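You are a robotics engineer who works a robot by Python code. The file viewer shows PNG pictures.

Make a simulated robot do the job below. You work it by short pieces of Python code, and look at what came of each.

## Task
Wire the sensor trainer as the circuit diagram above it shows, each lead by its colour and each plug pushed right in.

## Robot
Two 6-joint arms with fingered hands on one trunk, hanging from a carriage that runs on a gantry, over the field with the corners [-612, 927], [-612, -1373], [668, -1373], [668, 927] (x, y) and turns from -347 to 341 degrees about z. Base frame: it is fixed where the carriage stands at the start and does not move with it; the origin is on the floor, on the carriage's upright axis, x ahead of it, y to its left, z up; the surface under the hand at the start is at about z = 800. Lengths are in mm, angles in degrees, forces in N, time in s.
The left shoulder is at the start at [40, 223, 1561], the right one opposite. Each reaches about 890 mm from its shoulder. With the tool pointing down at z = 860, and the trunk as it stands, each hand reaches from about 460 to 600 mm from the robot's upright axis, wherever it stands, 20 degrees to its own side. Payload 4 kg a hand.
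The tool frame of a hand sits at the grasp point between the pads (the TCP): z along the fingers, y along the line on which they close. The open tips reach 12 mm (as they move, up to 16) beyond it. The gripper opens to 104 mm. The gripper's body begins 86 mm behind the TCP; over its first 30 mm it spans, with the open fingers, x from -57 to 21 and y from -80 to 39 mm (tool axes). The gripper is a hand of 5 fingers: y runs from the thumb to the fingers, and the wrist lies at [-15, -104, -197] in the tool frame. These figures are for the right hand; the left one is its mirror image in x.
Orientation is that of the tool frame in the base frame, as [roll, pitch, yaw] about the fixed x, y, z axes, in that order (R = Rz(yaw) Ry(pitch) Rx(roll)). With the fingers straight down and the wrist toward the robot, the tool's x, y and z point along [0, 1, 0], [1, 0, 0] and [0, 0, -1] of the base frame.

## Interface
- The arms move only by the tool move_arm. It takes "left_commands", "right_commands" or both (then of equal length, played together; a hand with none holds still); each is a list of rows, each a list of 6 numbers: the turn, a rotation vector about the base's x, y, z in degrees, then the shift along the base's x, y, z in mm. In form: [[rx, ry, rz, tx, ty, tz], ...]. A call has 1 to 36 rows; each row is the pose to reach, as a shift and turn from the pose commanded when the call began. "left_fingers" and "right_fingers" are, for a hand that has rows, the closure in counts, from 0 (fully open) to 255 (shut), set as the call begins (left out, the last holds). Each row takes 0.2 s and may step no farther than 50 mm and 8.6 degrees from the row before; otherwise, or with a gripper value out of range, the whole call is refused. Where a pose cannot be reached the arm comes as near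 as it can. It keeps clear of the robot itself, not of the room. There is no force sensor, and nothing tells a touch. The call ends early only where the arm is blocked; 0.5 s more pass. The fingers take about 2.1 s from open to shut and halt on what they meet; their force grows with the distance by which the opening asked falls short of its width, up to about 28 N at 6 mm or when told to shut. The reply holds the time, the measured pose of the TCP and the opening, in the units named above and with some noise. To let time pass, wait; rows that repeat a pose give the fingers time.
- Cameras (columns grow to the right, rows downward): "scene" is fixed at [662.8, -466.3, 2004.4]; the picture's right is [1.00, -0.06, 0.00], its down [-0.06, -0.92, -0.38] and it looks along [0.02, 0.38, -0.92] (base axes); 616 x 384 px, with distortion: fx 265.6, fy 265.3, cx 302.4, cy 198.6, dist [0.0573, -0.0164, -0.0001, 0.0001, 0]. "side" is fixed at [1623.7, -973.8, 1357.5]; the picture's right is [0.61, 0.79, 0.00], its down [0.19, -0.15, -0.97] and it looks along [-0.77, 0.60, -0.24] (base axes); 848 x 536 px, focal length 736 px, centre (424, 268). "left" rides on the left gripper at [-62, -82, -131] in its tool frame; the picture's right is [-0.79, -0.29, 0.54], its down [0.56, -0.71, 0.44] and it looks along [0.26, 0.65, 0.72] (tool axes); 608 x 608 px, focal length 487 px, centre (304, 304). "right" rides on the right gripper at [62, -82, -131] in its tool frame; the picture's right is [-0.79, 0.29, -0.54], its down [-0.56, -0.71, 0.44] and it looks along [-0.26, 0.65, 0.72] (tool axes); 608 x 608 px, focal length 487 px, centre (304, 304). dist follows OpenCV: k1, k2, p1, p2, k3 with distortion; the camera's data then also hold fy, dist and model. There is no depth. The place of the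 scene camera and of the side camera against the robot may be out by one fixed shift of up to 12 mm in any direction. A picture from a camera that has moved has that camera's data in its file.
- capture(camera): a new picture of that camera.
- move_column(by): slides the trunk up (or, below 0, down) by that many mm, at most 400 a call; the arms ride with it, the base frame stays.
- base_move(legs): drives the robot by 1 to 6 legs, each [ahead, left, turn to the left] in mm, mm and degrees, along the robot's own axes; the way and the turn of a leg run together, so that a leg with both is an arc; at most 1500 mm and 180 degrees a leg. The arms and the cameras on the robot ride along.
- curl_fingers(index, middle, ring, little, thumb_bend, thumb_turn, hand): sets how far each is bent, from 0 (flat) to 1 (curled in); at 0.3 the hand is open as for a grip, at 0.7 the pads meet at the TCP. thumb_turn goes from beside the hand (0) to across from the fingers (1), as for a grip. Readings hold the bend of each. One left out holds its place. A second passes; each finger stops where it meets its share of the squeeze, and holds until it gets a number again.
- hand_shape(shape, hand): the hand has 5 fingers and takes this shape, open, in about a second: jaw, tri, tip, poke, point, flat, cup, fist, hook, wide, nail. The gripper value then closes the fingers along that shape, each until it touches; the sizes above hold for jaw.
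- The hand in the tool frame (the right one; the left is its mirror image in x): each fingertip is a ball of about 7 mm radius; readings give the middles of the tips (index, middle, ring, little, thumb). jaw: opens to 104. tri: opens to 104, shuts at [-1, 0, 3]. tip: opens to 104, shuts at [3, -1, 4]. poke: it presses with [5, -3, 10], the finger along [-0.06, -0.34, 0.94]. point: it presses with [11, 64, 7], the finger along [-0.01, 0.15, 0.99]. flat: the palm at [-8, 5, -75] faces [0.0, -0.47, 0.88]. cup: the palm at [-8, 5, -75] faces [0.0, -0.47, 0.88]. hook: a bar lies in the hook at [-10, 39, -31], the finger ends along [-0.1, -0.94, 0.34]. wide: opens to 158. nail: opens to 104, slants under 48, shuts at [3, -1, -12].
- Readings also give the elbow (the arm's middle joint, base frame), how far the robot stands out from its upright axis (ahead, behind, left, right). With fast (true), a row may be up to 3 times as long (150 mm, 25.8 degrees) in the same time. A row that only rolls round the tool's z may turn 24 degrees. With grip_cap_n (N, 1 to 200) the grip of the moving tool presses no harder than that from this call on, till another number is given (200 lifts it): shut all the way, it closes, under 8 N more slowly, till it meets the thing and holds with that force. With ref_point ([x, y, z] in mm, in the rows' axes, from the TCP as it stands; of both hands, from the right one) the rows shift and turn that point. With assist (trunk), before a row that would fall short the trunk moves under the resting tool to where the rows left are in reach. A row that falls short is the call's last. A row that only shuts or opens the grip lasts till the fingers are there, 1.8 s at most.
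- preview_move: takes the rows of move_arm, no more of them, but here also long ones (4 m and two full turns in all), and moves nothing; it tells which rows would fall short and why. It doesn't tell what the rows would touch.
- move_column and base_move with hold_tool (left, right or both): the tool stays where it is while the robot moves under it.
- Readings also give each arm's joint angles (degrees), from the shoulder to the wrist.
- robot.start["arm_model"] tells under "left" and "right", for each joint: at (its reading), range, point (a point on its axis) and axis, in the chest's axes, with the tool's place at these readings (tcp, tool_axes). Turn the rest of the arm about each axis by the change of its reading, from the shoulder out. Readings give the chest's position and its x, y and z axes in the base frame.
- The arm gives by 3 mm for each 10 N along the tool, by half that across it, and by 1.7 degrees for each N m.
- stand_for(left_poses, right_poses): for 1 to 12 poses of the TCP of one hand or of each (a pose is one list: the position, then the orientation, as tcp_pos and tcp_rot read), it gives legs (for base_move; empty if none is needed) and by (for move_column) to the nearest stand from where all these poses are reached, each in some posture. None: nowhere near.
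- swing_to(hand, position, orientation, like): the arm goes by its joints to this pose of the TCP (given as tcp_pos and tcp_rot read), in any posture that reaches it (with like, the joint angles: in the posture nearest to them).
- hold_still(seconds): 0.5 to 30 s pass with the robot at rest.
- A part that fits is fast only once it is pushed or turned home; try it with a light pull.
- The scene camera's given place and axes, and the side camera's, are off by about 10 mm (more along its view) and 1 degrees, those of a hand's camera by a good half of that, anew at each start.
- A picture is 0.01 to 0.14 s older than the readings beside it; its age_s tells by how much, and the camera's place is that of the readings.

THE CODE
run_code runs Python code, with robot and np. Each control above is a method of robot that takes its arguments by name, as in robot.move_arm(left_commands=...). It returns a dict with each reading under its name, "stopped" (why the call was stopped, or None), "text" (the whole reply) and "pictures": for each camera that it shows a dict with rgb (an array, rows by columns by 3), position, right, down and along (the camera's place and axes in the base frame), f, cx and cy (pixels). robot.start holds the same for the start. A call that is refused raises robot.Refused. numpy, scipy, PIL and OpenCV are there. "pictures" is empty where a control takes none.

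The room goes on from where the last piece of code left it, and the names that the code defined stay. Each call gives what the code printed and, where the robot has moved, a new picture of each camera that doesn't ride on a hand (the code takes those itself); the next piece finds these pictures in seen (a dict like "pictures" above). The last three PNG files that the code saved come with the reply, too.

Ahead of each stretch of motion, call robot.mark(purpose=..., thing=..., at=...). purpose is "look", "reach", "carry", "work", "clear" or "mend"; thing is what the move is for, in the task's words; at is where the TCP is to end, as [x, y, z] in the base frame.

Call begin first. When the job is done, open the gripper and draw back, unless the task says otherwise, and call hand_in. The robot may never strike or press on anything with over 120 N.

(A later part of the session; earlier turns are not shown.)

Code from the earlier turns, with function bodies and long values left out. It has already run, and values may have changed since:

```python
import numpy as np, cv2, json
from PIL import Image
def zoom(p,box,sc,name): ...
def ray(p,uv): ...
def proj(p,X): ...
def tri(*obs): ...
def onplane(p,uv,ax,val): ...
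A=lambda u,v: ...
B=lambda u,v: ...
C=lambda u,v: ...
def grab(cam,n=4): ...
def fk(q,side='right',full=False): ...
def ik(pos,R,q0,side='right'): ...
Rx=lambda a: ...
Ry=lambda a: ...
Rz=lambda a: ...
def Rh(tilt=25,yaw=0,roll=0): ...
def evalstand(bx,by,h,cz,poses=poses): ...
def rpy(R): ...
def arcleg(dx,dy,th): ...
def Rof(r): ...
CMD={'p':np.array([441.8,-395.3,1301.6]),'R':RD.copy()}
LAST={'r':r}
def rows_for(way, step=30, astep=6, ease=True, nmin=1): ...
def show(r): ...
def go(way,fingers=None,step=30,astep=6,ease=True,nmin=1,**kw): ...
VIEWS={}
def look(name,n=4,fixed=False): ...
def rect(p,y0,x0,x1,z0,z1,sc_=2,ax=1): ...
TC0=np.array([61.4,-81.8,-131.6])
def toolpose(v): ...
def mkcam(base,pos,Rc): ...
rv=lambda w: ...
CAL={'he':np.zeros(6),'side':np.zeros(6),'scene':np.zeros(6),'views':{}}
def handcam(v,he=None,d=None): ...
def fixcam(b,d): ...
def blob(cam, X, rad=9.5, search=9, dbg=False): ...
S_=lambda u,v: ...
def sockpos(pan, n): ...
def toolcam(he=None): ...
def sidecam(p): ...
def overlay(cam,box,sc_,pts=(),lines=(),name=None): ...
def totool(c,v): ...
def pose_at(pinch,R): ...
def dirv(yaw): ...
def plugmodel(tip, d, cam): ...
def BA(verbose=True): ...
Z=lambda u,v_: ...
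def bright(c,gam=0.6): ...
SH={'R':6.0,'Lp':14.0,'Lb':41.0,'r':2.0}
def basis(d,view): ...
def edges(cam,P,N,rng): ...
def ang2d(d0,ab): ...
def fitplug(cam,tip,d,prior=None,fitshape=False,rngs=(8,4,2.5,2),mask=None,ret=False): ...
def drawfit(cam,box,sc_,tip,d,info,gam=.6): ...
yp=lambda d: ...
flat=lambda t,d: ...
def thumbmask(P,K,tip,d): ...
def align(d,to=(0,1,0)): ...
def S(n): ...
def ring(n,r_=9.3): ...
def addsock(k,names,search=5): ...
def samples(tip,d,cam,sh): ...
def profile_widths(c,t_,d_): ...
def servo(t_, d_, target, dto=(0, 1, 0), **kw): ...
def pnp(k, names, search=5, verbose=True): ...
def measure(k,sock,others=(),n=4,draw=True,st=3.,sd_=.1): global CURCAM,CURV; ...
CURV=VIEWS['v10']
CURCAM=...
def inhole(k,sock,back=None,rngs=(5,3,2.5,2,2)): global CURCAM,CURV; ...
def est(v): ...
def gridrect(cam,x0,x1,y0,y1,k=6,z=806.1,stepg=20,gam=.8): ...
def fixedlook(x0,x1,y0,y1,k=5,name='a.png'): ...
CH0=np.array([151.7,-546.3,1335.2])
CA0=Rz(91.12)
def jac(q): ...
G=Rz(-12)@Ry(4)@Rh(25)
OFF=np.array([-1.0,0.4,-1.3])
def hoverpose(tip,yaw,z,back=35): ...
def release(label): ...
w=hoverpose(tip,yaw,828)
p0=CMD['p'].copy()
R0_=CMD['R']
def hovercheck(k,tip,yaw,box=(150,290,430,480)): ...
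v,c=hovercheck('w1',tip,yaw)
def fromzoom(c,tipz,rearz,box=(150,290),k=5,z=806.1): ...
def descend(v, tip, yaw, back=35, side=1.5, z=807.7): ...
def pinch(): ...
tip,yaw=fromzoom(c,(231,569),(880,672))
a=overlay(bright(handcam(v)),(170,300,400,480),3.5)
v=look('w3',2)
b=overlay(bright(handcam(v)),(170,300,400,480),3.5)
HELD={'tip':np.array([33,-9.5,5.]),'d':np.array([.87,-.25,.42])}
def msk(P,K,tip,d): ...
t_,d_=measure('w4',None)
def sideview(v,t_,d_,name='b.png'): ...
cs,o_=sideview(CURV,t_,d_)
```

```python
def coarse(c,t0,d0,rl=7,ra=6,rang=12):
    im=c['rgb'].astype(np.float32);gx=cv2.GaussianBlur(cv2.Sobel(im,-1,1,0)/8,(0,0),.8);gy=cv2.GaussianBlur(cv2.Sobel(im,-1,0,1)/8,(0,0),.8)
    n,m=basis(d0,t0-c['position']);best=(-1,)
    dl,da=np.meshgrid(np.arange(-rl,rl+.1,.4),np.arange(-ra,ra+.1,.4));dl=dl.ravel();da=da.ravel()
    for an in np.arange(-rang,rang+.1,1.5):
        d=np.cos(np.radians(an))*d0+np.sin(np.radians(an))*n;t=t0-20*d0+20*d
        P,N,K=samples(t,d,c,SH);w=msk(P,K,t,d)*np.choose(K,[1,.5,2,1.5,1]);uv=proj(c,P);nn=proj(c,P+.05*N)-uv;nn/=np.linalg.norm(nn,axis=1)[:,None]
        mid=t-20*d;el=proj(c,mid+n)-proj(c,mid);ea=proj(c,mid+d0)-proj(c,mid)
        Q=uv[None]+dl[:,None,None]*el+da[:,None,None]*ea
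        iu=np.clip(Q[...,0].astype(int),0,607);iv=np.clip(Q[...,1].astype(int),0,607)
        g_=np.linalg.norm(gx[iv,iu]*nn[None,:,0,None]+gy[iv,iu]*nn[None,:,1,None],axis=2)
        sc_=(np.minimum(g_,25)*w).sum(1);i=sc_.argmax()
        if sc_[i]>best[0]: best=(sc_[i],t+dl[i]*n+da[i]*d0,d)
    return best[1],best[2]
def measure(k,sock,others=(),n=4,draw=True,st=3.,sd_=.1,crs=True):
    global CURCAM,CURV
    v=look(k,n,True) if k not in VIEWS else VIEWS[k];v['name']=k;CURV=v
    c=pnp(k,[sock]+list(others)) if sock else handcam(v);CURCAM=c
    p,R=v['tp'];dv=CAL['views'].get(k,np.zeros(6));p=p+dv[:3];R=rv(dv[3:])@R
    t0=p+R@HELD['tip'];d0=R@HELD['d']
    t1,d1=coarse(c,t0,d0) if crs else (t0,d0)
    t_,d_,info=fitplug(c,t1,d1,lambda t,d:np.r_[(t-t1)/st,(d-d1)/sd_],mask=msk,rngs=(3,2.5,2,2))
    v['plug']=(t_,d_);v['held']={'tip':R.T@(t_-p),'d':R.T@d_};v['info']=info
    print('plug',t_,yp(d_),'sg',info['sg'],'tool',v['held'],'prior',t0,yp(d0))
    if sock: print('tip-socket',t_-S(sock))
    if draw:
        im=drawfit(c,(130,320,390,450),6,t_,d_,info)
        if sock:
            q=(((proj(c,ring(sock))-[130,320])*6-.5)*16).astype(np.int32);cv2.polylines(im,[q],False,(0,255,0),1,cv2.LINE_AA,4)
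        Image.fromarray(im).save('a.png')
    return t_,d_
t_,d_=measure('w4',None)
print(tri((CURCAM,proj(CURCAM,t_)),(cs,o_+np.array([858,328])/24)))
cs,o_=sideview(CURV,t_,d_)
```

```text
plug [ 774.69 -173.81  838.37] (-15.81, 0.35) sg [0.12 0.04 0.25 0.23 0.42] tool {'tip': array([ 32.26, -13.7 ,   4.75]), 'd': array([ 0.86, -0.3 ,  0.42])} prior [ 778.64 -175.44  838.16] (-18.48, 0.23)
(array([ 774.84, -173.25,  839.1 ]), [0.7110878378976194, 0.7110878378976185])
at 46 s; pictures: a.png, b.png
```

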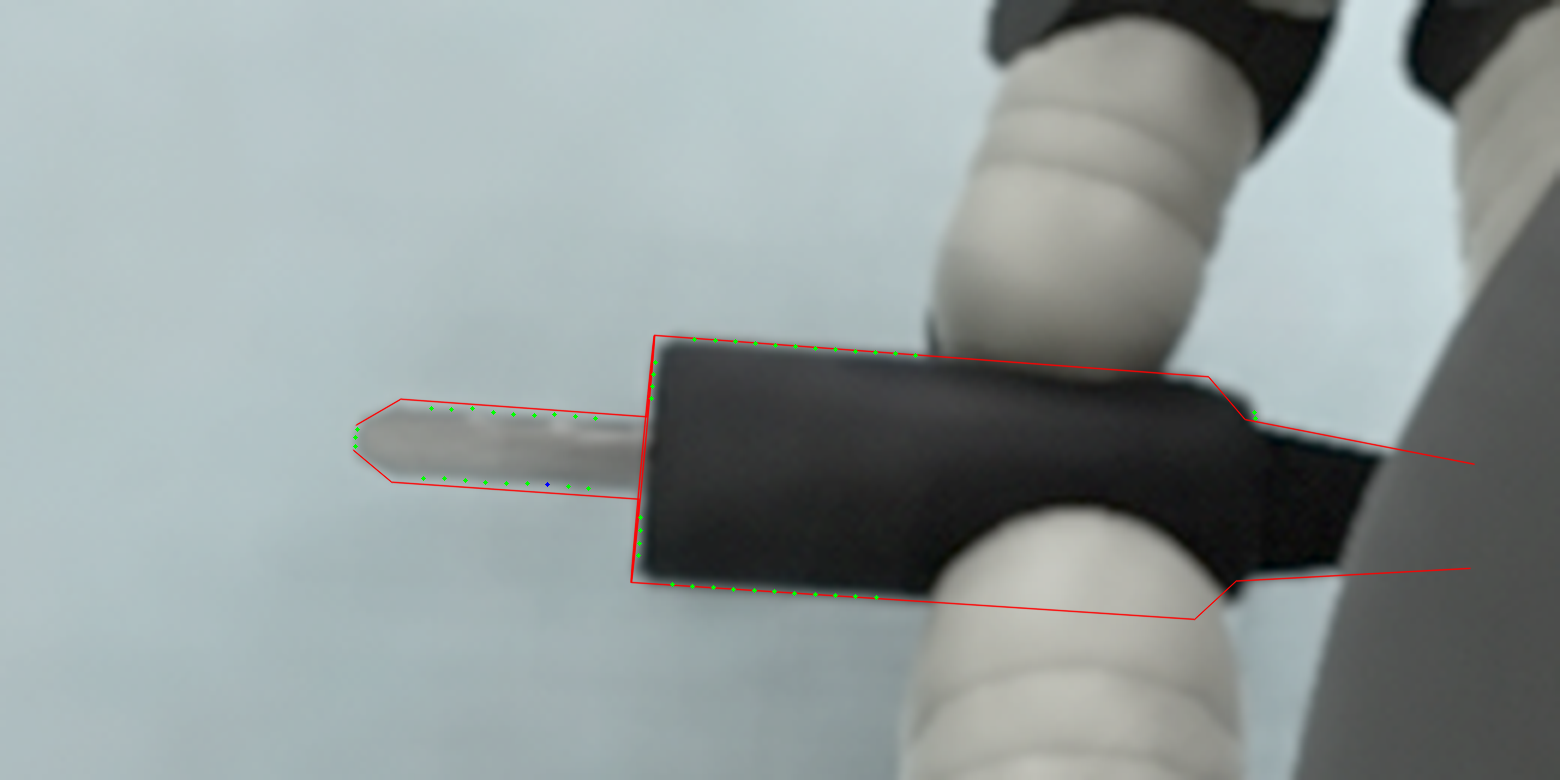

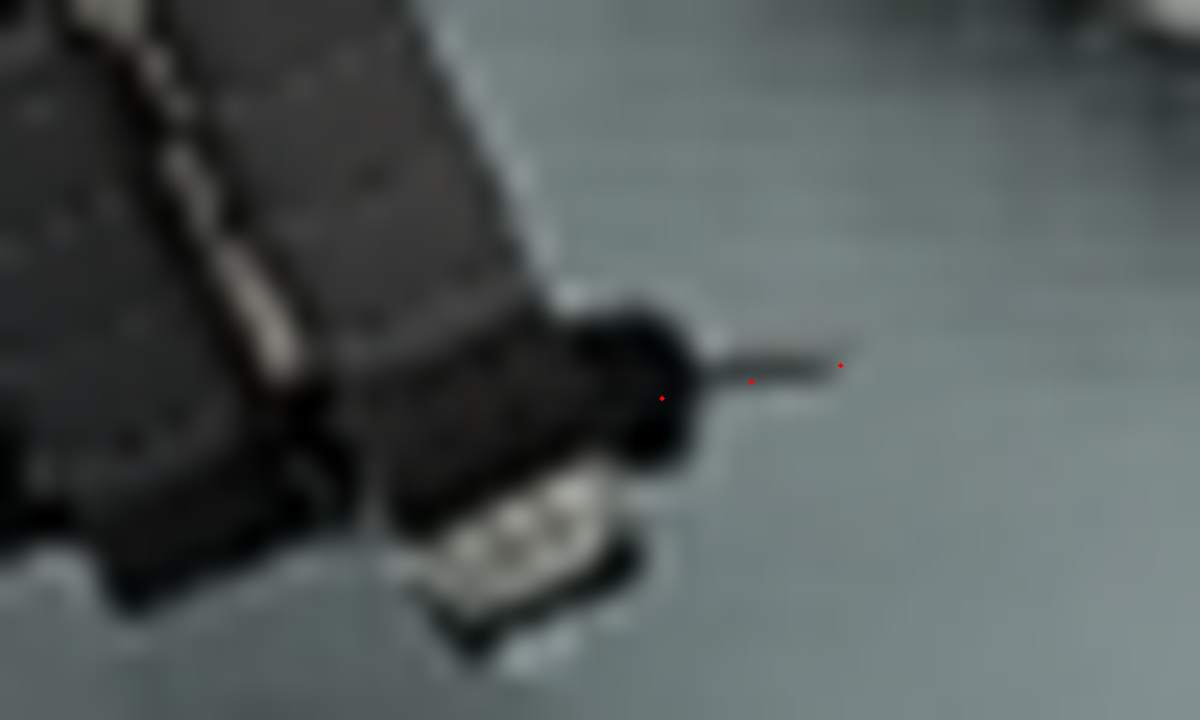

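```python
HELD=dict(CURV['held'])
def inspose(sock,gap,roll=8,held=None,yaw0=None):
    held=held or HELD
    Rn=Ry(roll)@Rz(-4)@G;Rn=align(Rn@held['d'])@Rn
    return S(sock)+[0,-gap,0]-Rn@held['tip']-OFF,Rn
w=inspose('I2',9);w0=inspose('I2',40)
print(w[0]+w[1]@(TC0+CAL['he'][:3]))
robot.mark(purpose='carry',thing='black lead, second plug to socket I2',at=[float(x) for x in w[0]])
go([(w0[0]+[4,0,-3],w0[1]),w],step=18)
t_,d_=measure('w5','I2',['I1','Q1','Q2','H2'])
Image.fromarray(CURV['rgb']).save('b.png')
```

```text
[ 676.74  -87.42 1004.13]
t 48.6 stop None pos [721.0, -107.9, 850.5] rot [-167.7, -21.9, 68.1] w 4.4 tips [5.9, 6.2, -12.5] [-0.4, -14.1, -13.1] q [-2.9, 34.3, 0.0, 90.4, 2.5, -79.5, 121.8] chest [150.1, -547.6, 1335.7]
   meas-cmd [-0.44 -2.14 -1.58] [ 0.08 -0.16  0.28]
pnp ['I2', 'I1', 'Q1', 'Q2', 'H2'] [ 0.37  0.59  0.43 -0.08 -0.06 -0.05] [ 0.15 -0.12 -0.18  0.09  0.03  0.01  0.04 -0.08  0.03  0.02]
plug [719.96 -73.02 860.57] (-0.82, -0.0) sg [0.12 0.03 0.29 0.22 0.46] tool {'tip': array([ 32.43, -12.74,   5.24]), 'd': array([ 0.87, -0.28,  0.42])} prior [719.03 -73.09 861.13] (0.25, 0.02)
tip-socket [  1.28 -10.41  -0.6 ]
at 49 s; pictures: scene, side, a.png, b.png
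```

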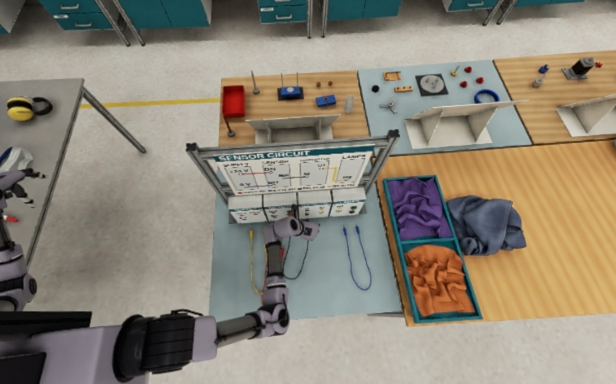

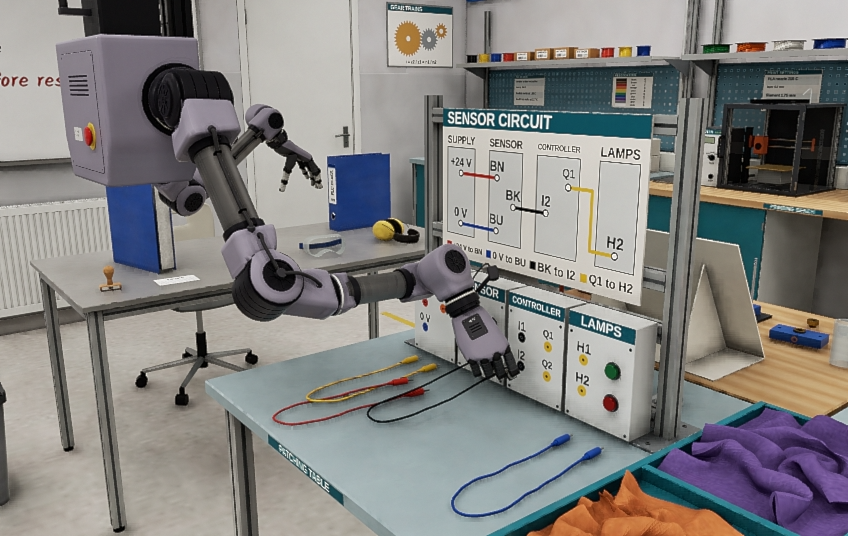

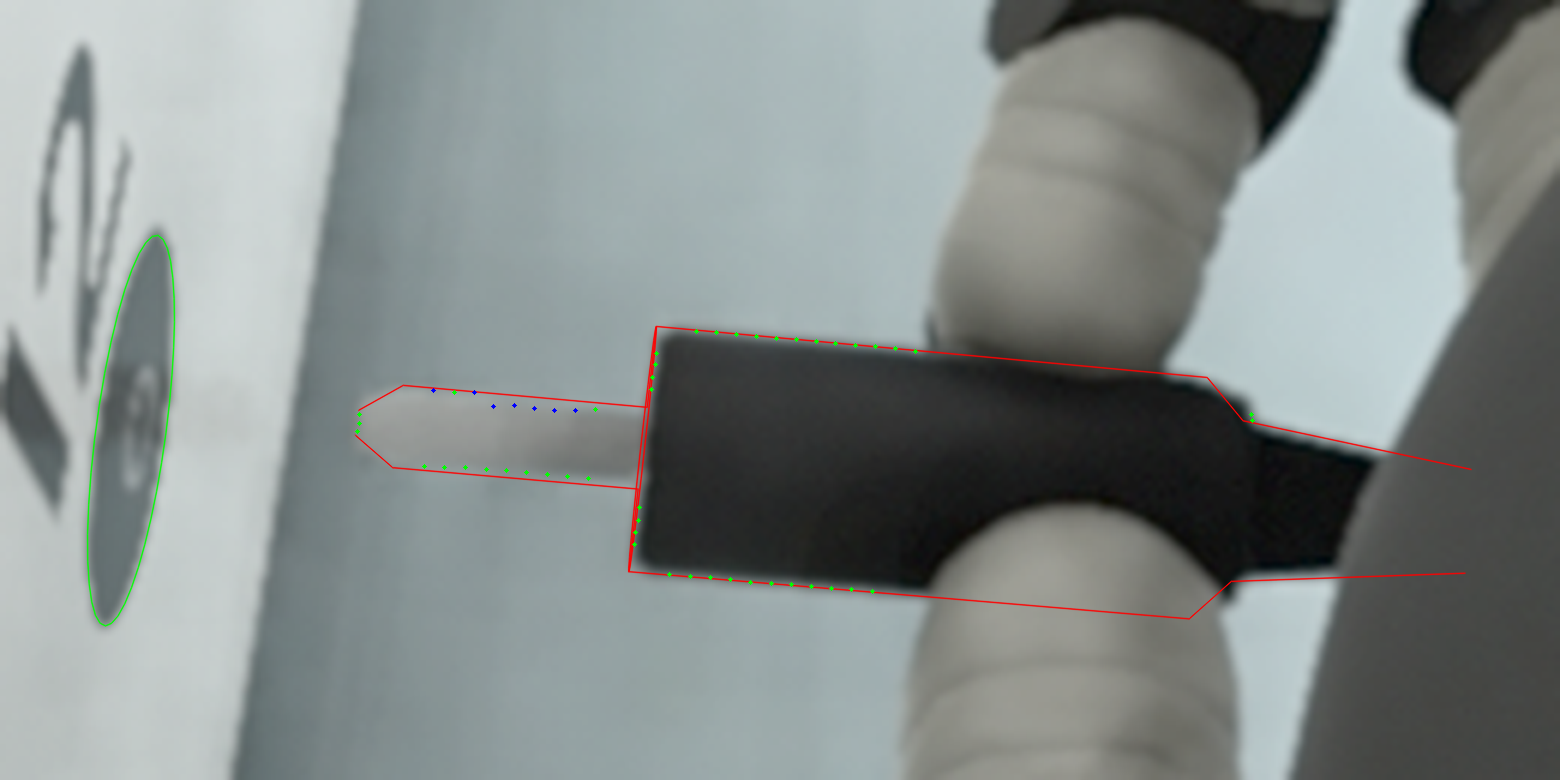

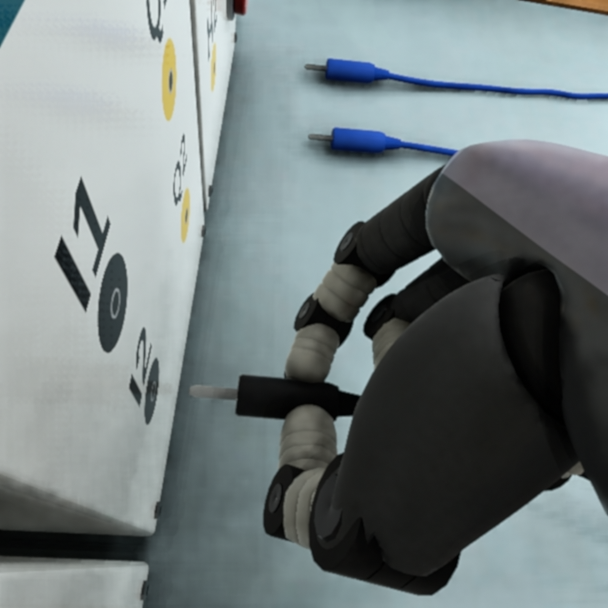

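```python
HELD=dict(CURV['held'])
robot.mark(purpose='work',thing='black lead, push plug into I2',at=[float(x) for x in CMD['p']+[-1.3,24.6,.6]])
servo(t_,d_,S('I2')+[0,-2.6,0.2],step=5)
t_,d_=measure('w6','I2',['I1','Q1','Q2'])
print(est(CURV).mean(0)-CMD['p'])
```

```text
t 49.4 stop None pos [719.1, -98.6, 851.6] rot [-167.7, -22.0, 68.6] w 4.4 tips [5.9, 6.2, -12.5] [-0.4, -14.1, -13.1] q [-1.1, 33.5, 0.0, 89.1, 1.9, -79.3, 120.4] chest [150.0, -547.5, 1335.7]
   meas-cmd [-1.54 -0.67 -1.28] [ 0.17 -0.2  -0.04]
pnp ['I2', 'I1', 'Q1', 'Q2'] [ 1.29 -0.15 -0.06 -0.07 -0.07 -0.03] [ 0.14 -0.17 -0.12  0.1  -0.03  0.03  0.1  -0.07]
plug [718.83 -64.52 861.99] (-0.23, 0.82) sg [0.23 0.06 0.75 0.33 1.01] tool {'tip': array([ 32.6 , -12.92,   4.83]), 'd': array([ 0.87, -0.28,  0.4 ])} prior [718.91 -64.55 861.53] (-0.3, 0.06)
tip-socket [ 0.16 -1.92  0.82]
[-1.78 -0.56 -1.04]
at 49 s; pictures: scene, side, a.png
```

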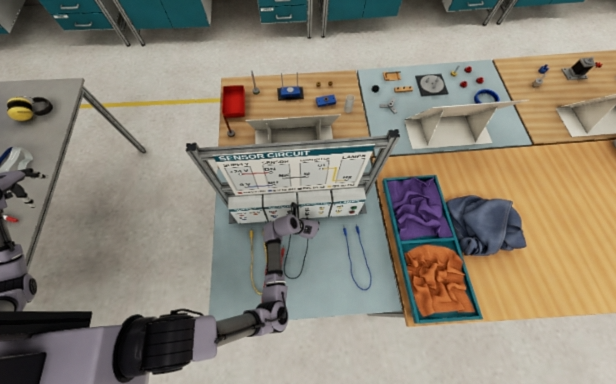

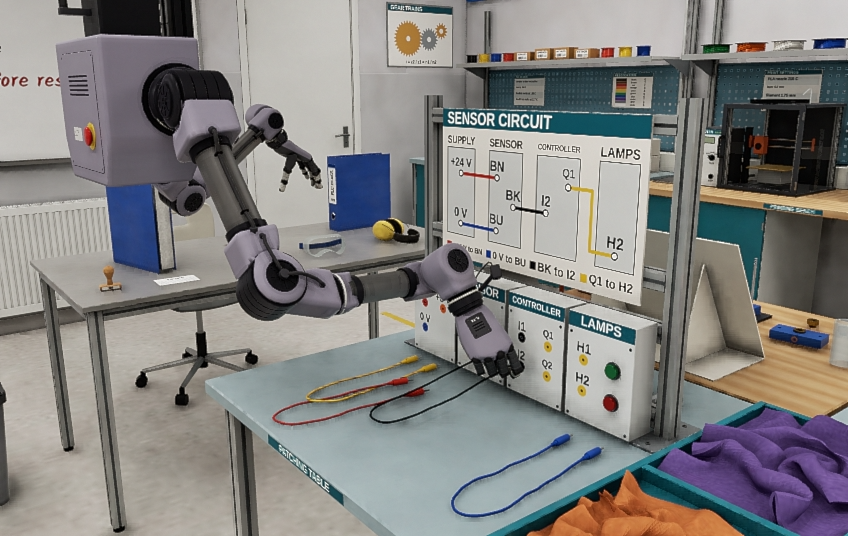

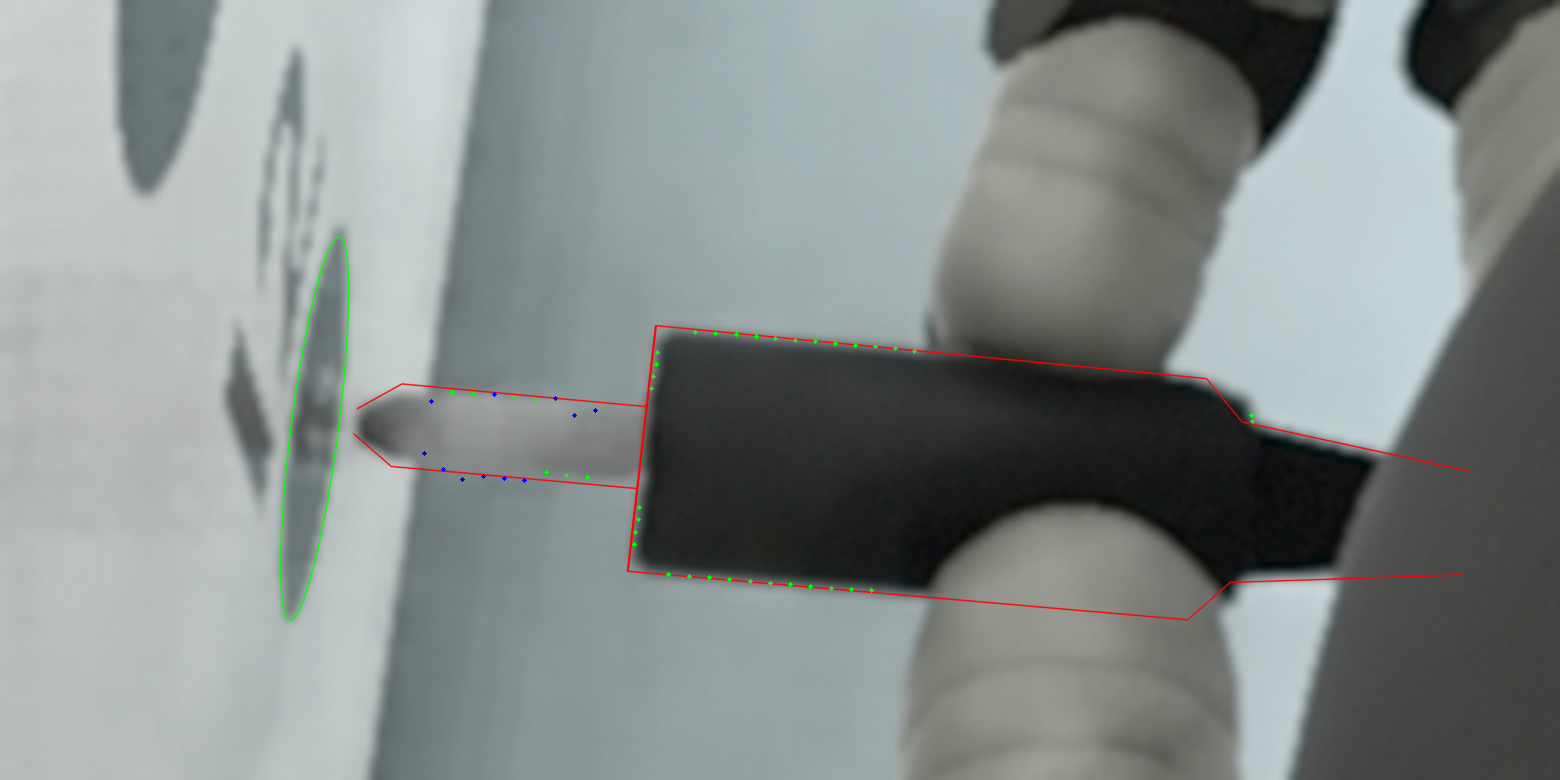

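```python
PA=CMD['p'].copy();EA=est(CURV).mean(0)
go([(PA+[-.3,5,-.1],CMD['R']),(PA+[-1.3,13,.7],CMD['R'])],step=3.3,ease=False)
v=look('w7',3);inhole('w7','I2');print('hand moved',est(v).mean(0)-EA,'cmd',CMD['p']-PA)
```

```text
t 50.6 stop None pos [720.1, -89.5, 851.9] rot [-167.9, -21.8, 68.6] w 4.6 tips [5.9, 6.2, -12.5] [-0.4, -14.1, -13.1] q [1.5, 32.3, 0.0, 86.8, 0.9, -79.4, 119.0] chest [150.1, -548.1, 1335.7]
   meas-cmd [ 0.76 -4.57 -1.68] [-0.08 -0.3  -0.12]
w7 tip-socket [ 0.77  6.65 -2.14] (-1.26, -4.37) sg [0.28 0.14 0.93 0.5  1.61] tool [ 31.14 -11.32   6.84] [ 0.84 -0.25  0.48]
hand moved [ 0.69  9.46 -0.17] cmd [-1.3 13.   0.7]
at 51 s; pictures: scene, side, b.png
```

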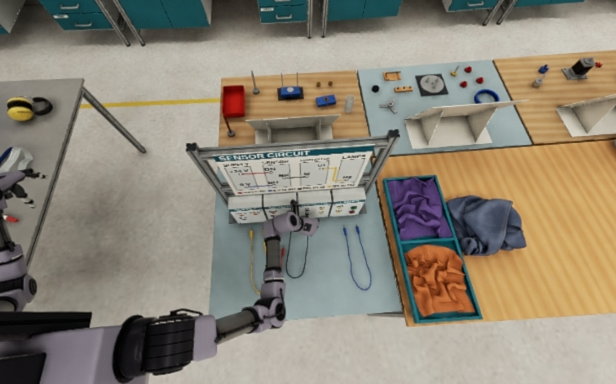

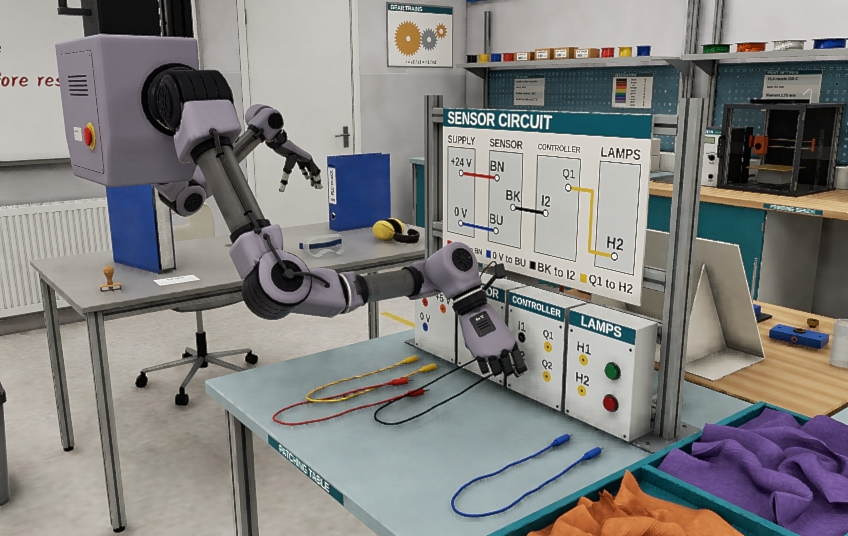

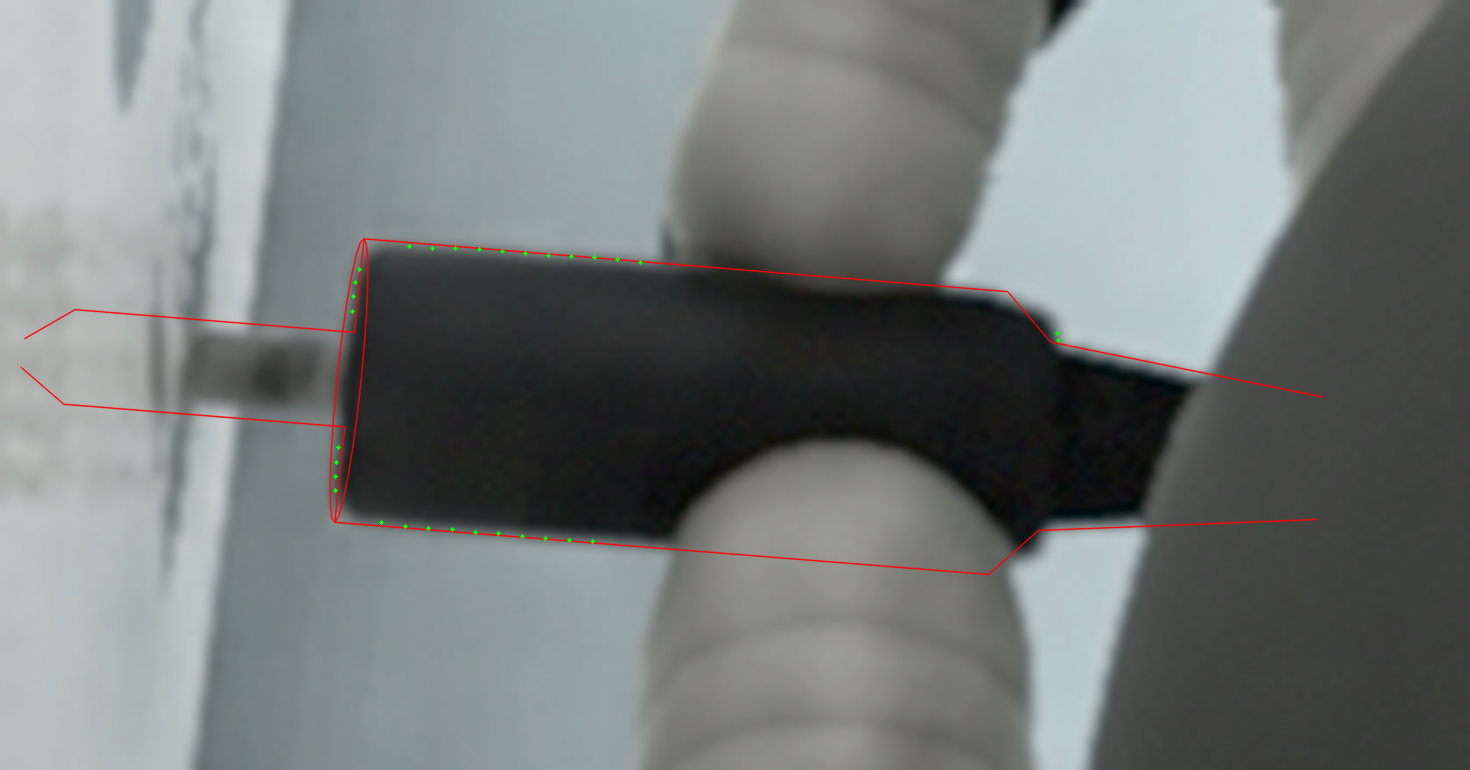

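```python
go([(PA+[-3.8,25.5,2.5],CMD['R'])],step=3.2,ease=False)
v=look('w8',3);print('hand moved',est(v).mean(0)-EA,'cmd',CMD['p']-PA);zoom(bright(v),(170,335,380,450),7,'a.png')
```

```text
t 51.9 stop None pos [717.5, -80.5, 849.7] rot [-168.0, -21.4, 68.4] w 3.3 tips [6.2, 6.9, -11.5] [-0.5, -11.5, -13.6] q [4.0, 31.0, 0.0, 84.6, -0.2, -79.8, 117.8] chest [151.0, -549.4, 1335.3]
   meas-cmd [ 0.66 -8.07 -5.68] [-0.49 -0.24 -0.35]
hand moved [-0.44 17.14 -1.44] cmd [-3.8 25.5  2.5]
at 52 s; pictures: scene, side, a.png
```

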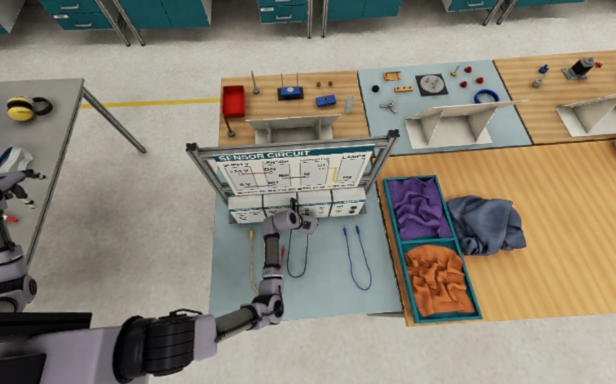

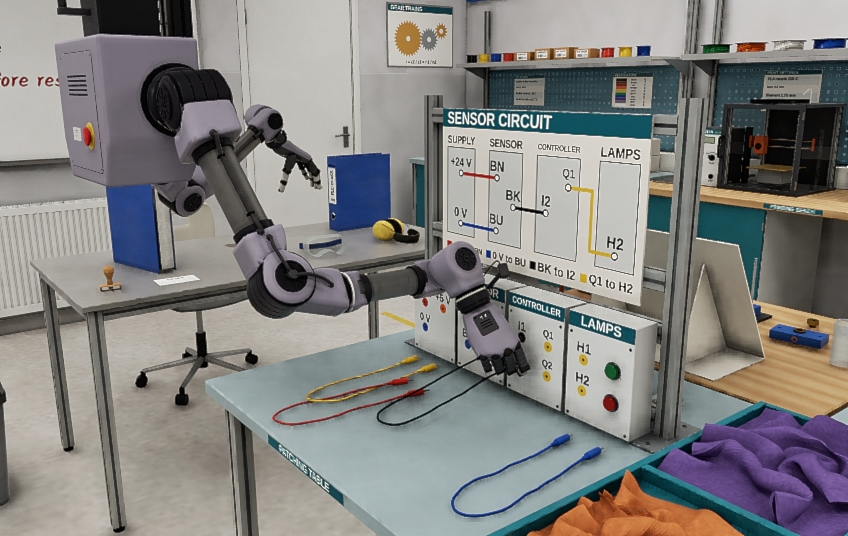

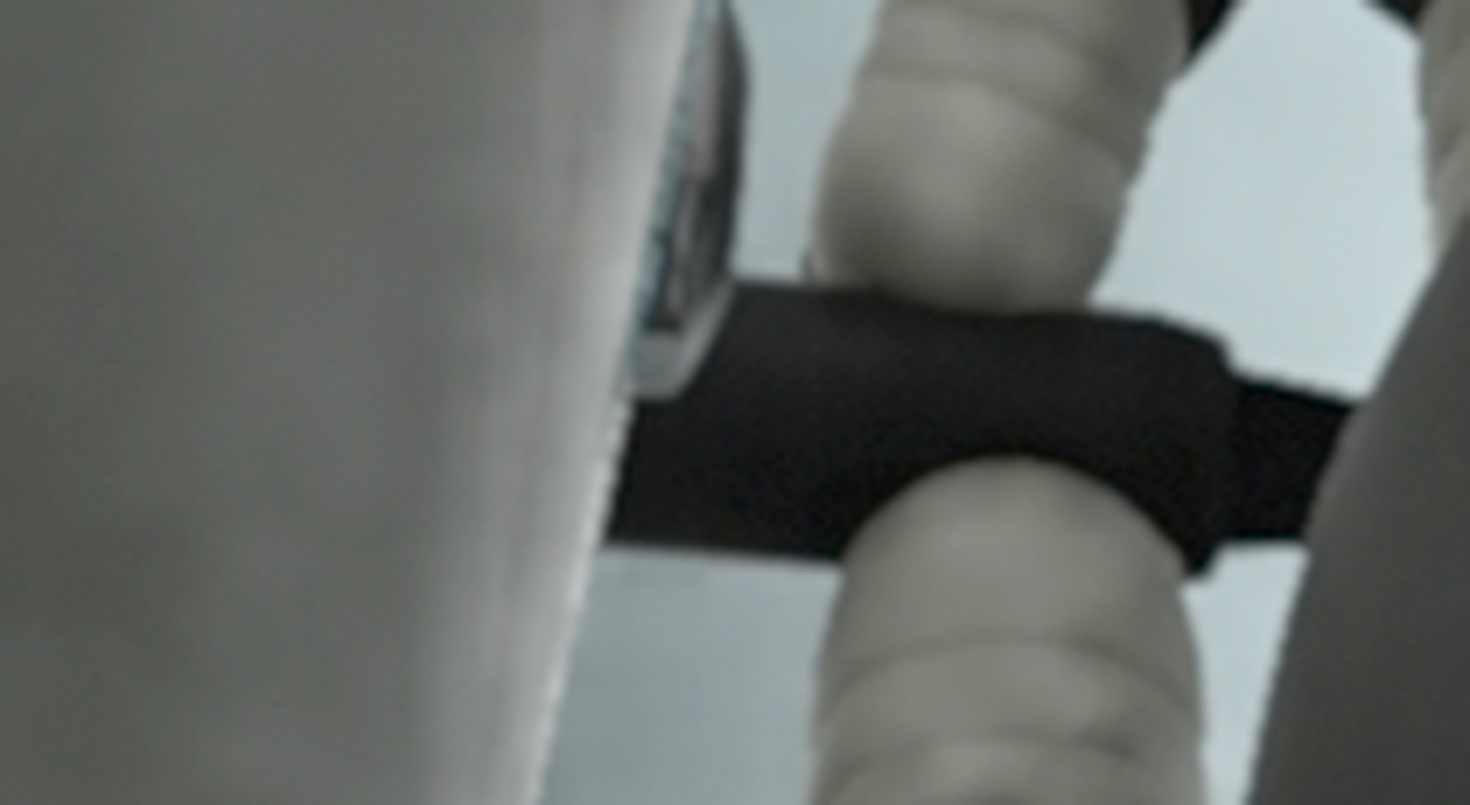

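```python
go([(PA+[-4.4,28,4.0],CMD['R'])],step=3.2,ease=False)
v=look('w9',2);print('hand moved',est(v).mean(0)-EA,'cmd',CMD['p']-PA)
def lightpull(k,dx=-0.6,dz=0.3,back=2.6):
    act=est(VIEWS[list(VIEWS)[-1]]).mean(0)
    go([(np.array([PA[0]+dx,act[1]-back,PA[2]+dz]),CMD['R'])],step=5,ease=False)
    v=look(k,3,True);print('hand moved',est(v).mean(0)-EA,'cmd',CMD['p']-PA);zoom(bright(v),(170,335,380,450),7,'a.png');return v
v=lightpull('w10')
```

```text
t 52.4 stop None pos [717.0, -80.2, 849.9] rot [-168.0, -21.3, 68.3] w 3.3 tips [7.0, 7.0, -11.9] [-0.5, -11.5, -13.6] q [4.3, 30.8, 0.0, 84.4, -0.4, -80.0, 117.6] chest [151.2, -549.8, 1335.3]
   meas-cmd [  0.76 -10.27  -6.98] [-0.58 -0.2  -0.45]
hand moved [-1.07 17.74 -1.3 ] cmd [-4.4 28.   4. ]
t 53.2 stop None pos [718.5, -80.6, 851.2] rot [-167.6, -21.8, 68.7] w 2.4 tips [5.4, 6.3, -12.5] [0.5, -12.8, -13.6] q [2.5, 31.8, 0.0, 85.7, 0.5, -79.0, 118.5] chest [150.3, -545.8, 1335.5]
   meas-cmd [-1.54  2.75 -1.98] [ 0.02 -0.04  0.1 ]
hand moved [-0.5  17.36 -0.28] cmd [-0.6  14.58  0.3 ]
at 53 s; pictures: scene, side, a.png
```

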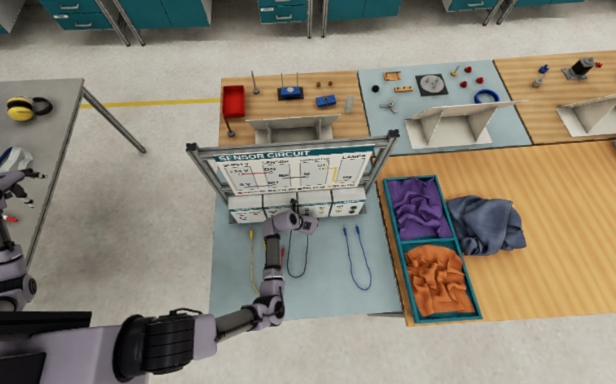

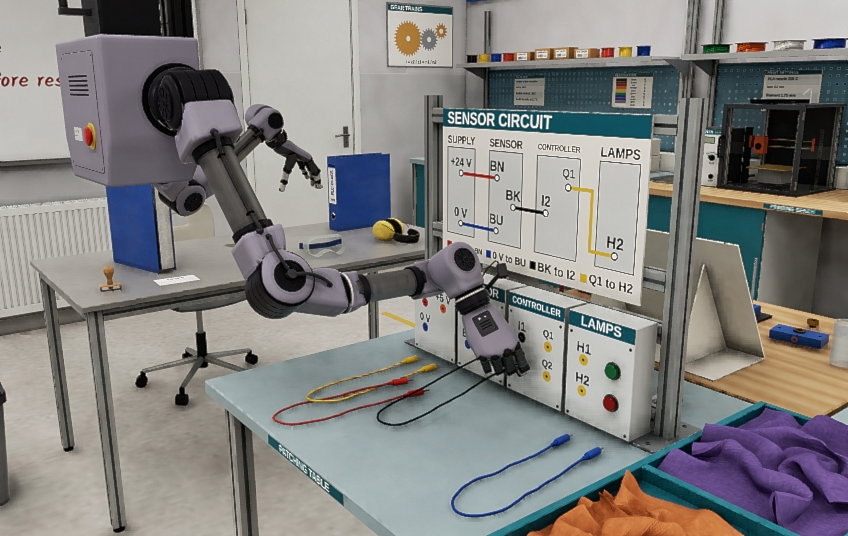

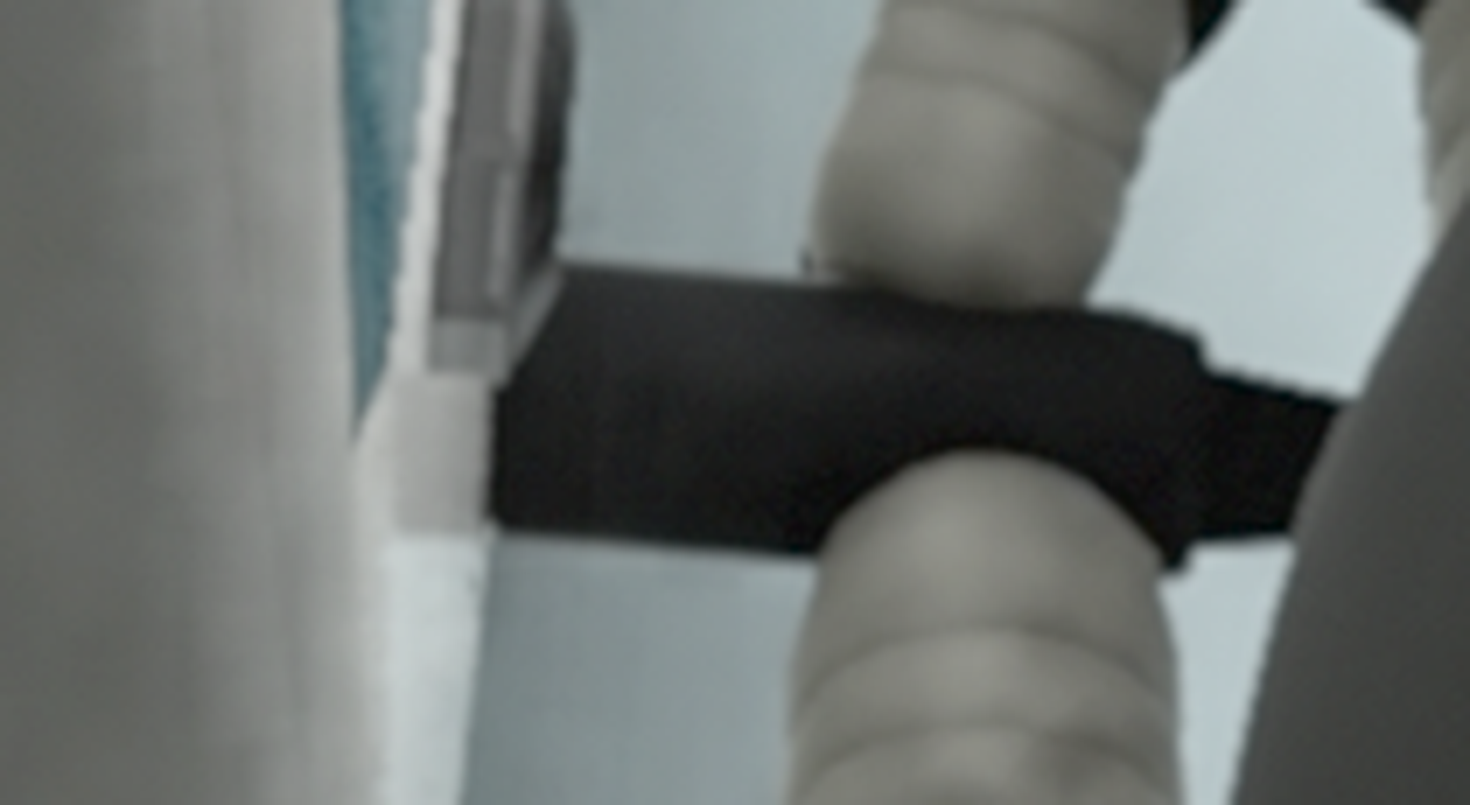

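```python
a,b=fixedlook(400,640,-290,-60,3.6)
Image.fromarray(gridrect(b,330,1020,-520,-60,2,stepg=50)).save('b.png')
def qof(p,R,q0=None):
    q,e=ik(CA0.T@(p-CH0),CA0.T@R,q0 if q0 is not None else LAST['r']['right_joint angles']);return q.round(0),round(e,1)
print(qof(*hoverpose([452,-86.6,806],0,807)),qof(*hoverpose([452,-86.6,806],0,890)))
for n in('0V','24V','Q1','H2'): print(n,qof(*inspose(n,-20)),qof(*inspose(n,30)),qof(*inspose(n,-20,18)))
print(qof(*hoverpose([948,-107,806],4,807)),qof(*hoverpose([400,-160,806],15,807)))
```

```text
(array([ -5., -11.,   0.,  90., -51., -74., 120.]), np.float64(0.0)) (array([ -4., -14.,   0., 104., -52., -83., 108.]), np.float64(0.0))
0V (array([  4., -12.,   0.,  94., -43., -87., 115.]), np.float64(0.0)) (array([ -4., -14.,   0., 102., -45., -87., 113.]), np.float64(0.0)) (array([  5.,  -8.,   0.,  98., -29., -93., 114.]), np.float64(0.0))
24V (array([  7., -14.,   0., 101., -45., -95., 108.]), np.float64(0.0)) (array([ -1., -16.,   0., 110., -47., -94., 106.]), np.float64(0.0)) (array([   8.,   -9.,    0.,  105.,  -31., -101.,  109.]), np.float64(0.0))
Q1 (array([  4.,  43.,   0.,  85.,  13., -80., 116.]), np.float64(0.0)) (array([-11.,  54.,   0.,  96.,  20., -77., 128.]), np.float64(0.0)) (array([  5.,  48.,   0.,  83.,  27., -80., 115.]), np.float64(0.0))
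H2 (array([ 14.,  42.,   0.,  58.,  12., -62., 106.]), np.float64(0.0)) (array([ -1.,  48.,   0.,  71.,  19., -62., 114.]), np.float64(0.0)) (array([ 19.,  44.,   0.,  53.,  25., -64.,  98.]), np.float64(0.0))
(array([ 20.,  42.,   0.,  26.,  12., -28.,  90.]), np.float64(0.0)) (array([-22., -18.,   0., 102., -54., -59., 107.]), np.float64(0.0))
at 53 s; pictures: a.png, b.png
```

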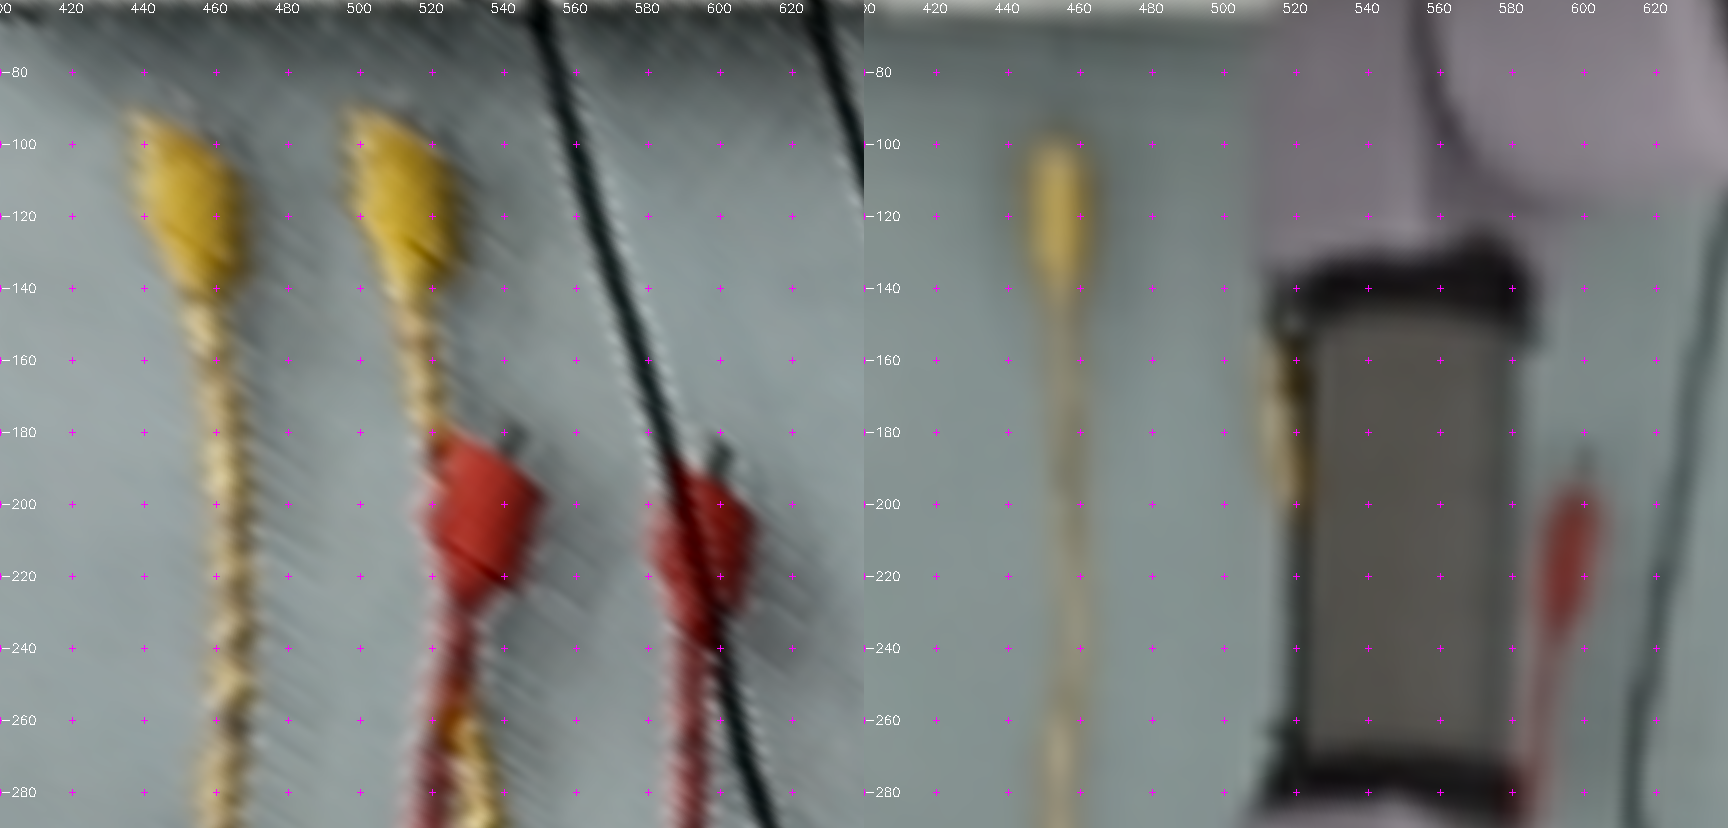

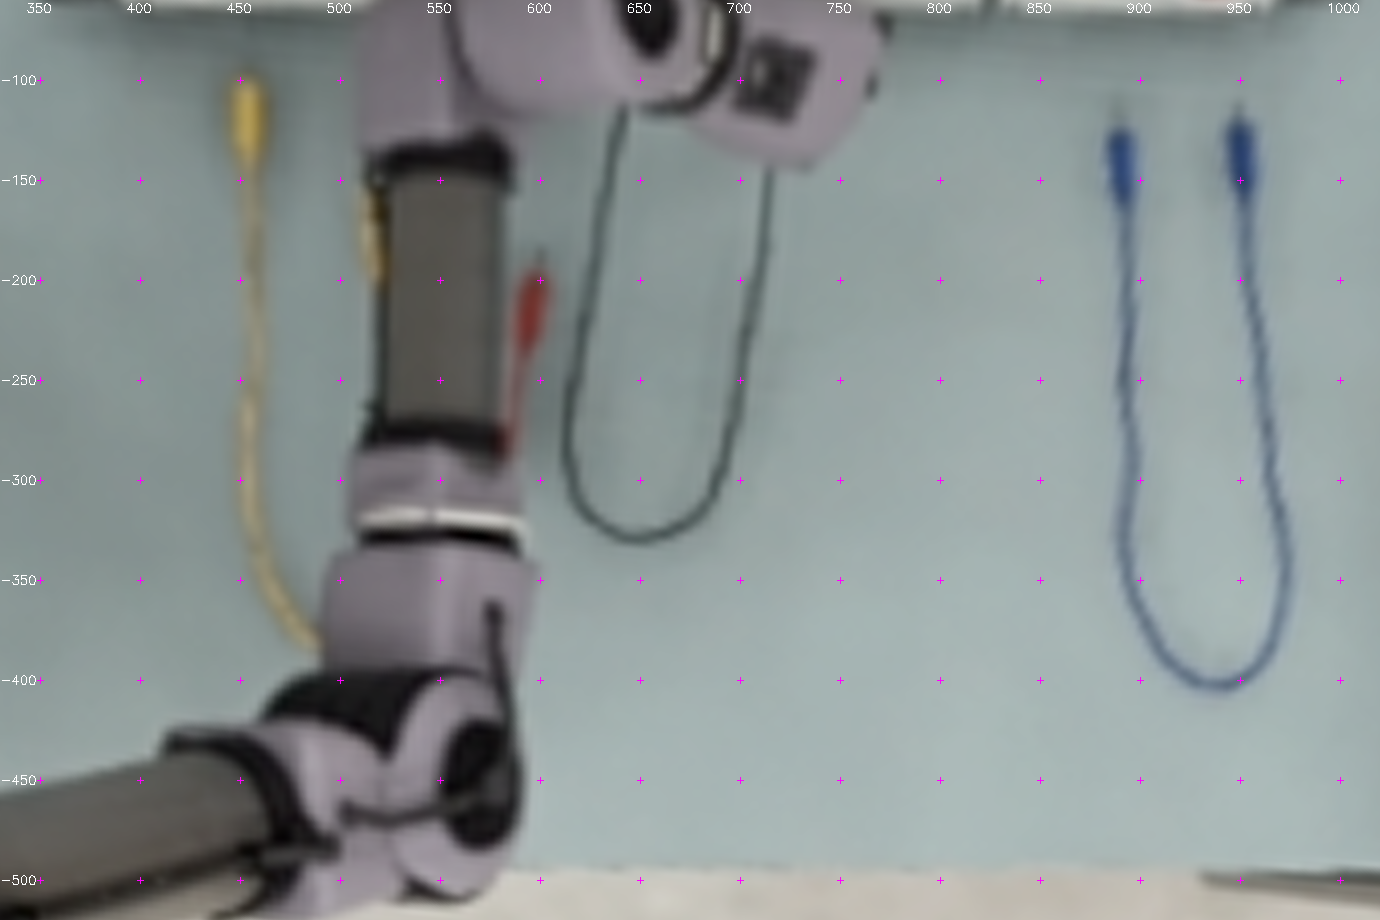

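```python
release('black lead, plug in I2')
tip=np.array([452.3,-86.6,806.1]);yaw=3.0
w=hoverpose(tip,yaw,828)
robot.mark(purpose='reach',thing='yellow lead, first plug',at=[float(x) for x in hoverpose(tip,yaw,808)[0]])
p0=CMD['p'].copy();R0_=CMD['R']
way=[(p0+[0,-14,16],R0_),(p0+[-10,-34,34],R0_),(np.array([600,-128,884.]),w[1]),(w[0]+[30,0,42],w[1]),(w[0]+[5,0,18],w[1]),w]
print(robot.preview_move(right_commands=rows_for(way,28))['text'])
go(way,step=28)
v,c=hovercheck('x1',tip,yaw)
zoom(v['side'],(470,310,570,400),9,'b.png');Image.fromarray(v['rgb']).save('c.png')
```

```text
t 54.8 stop None pos [720.2, -83.3, 852.4] rot [-167.7, -21.9, 68.7] w 29.2 tips [7.8, 21.0, -12.6] [-0.1, -22.7, -13.1] q [2.3, 31.9, 0.0, 86.0, 0.6, -79.1, 118.5] chest [150.6, -546.0, 1335.5]
   meas-cmd [ 0.16 -0.95 -0.78] [ 0.08 -0.16  0.06]
every row is in reach
right fingertips at the last pose, as now bent (base frame): [[476.0, -122.0, 829.0], [448.0, -149.0, 855.0], [443.0, -167.0, 856.0], [438.0, -183.0, 855.0], [432.0, -123.0, 829.0]]
t 58.3 stop None pos [453.1, -120.0, 814.6] rot [-175.7, -24.9, 79.2] w 29.2 tips [7.8, 21.0, -12.6] [0.3, -22.3, -13.5] q [-6.4, -11.3, 0.0, 94.2, -49.8, -74.1, 114.9] chest [150.6, -546.1, 1335.5]
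   meas-cmd [-2.05  0.59 -1.85] [-0.05 -0.09  0.02]
est-cmd [-1.68  0.41 -1.74]
at 58 s; pictures: scene, side, a.png, b.png, c.png
```

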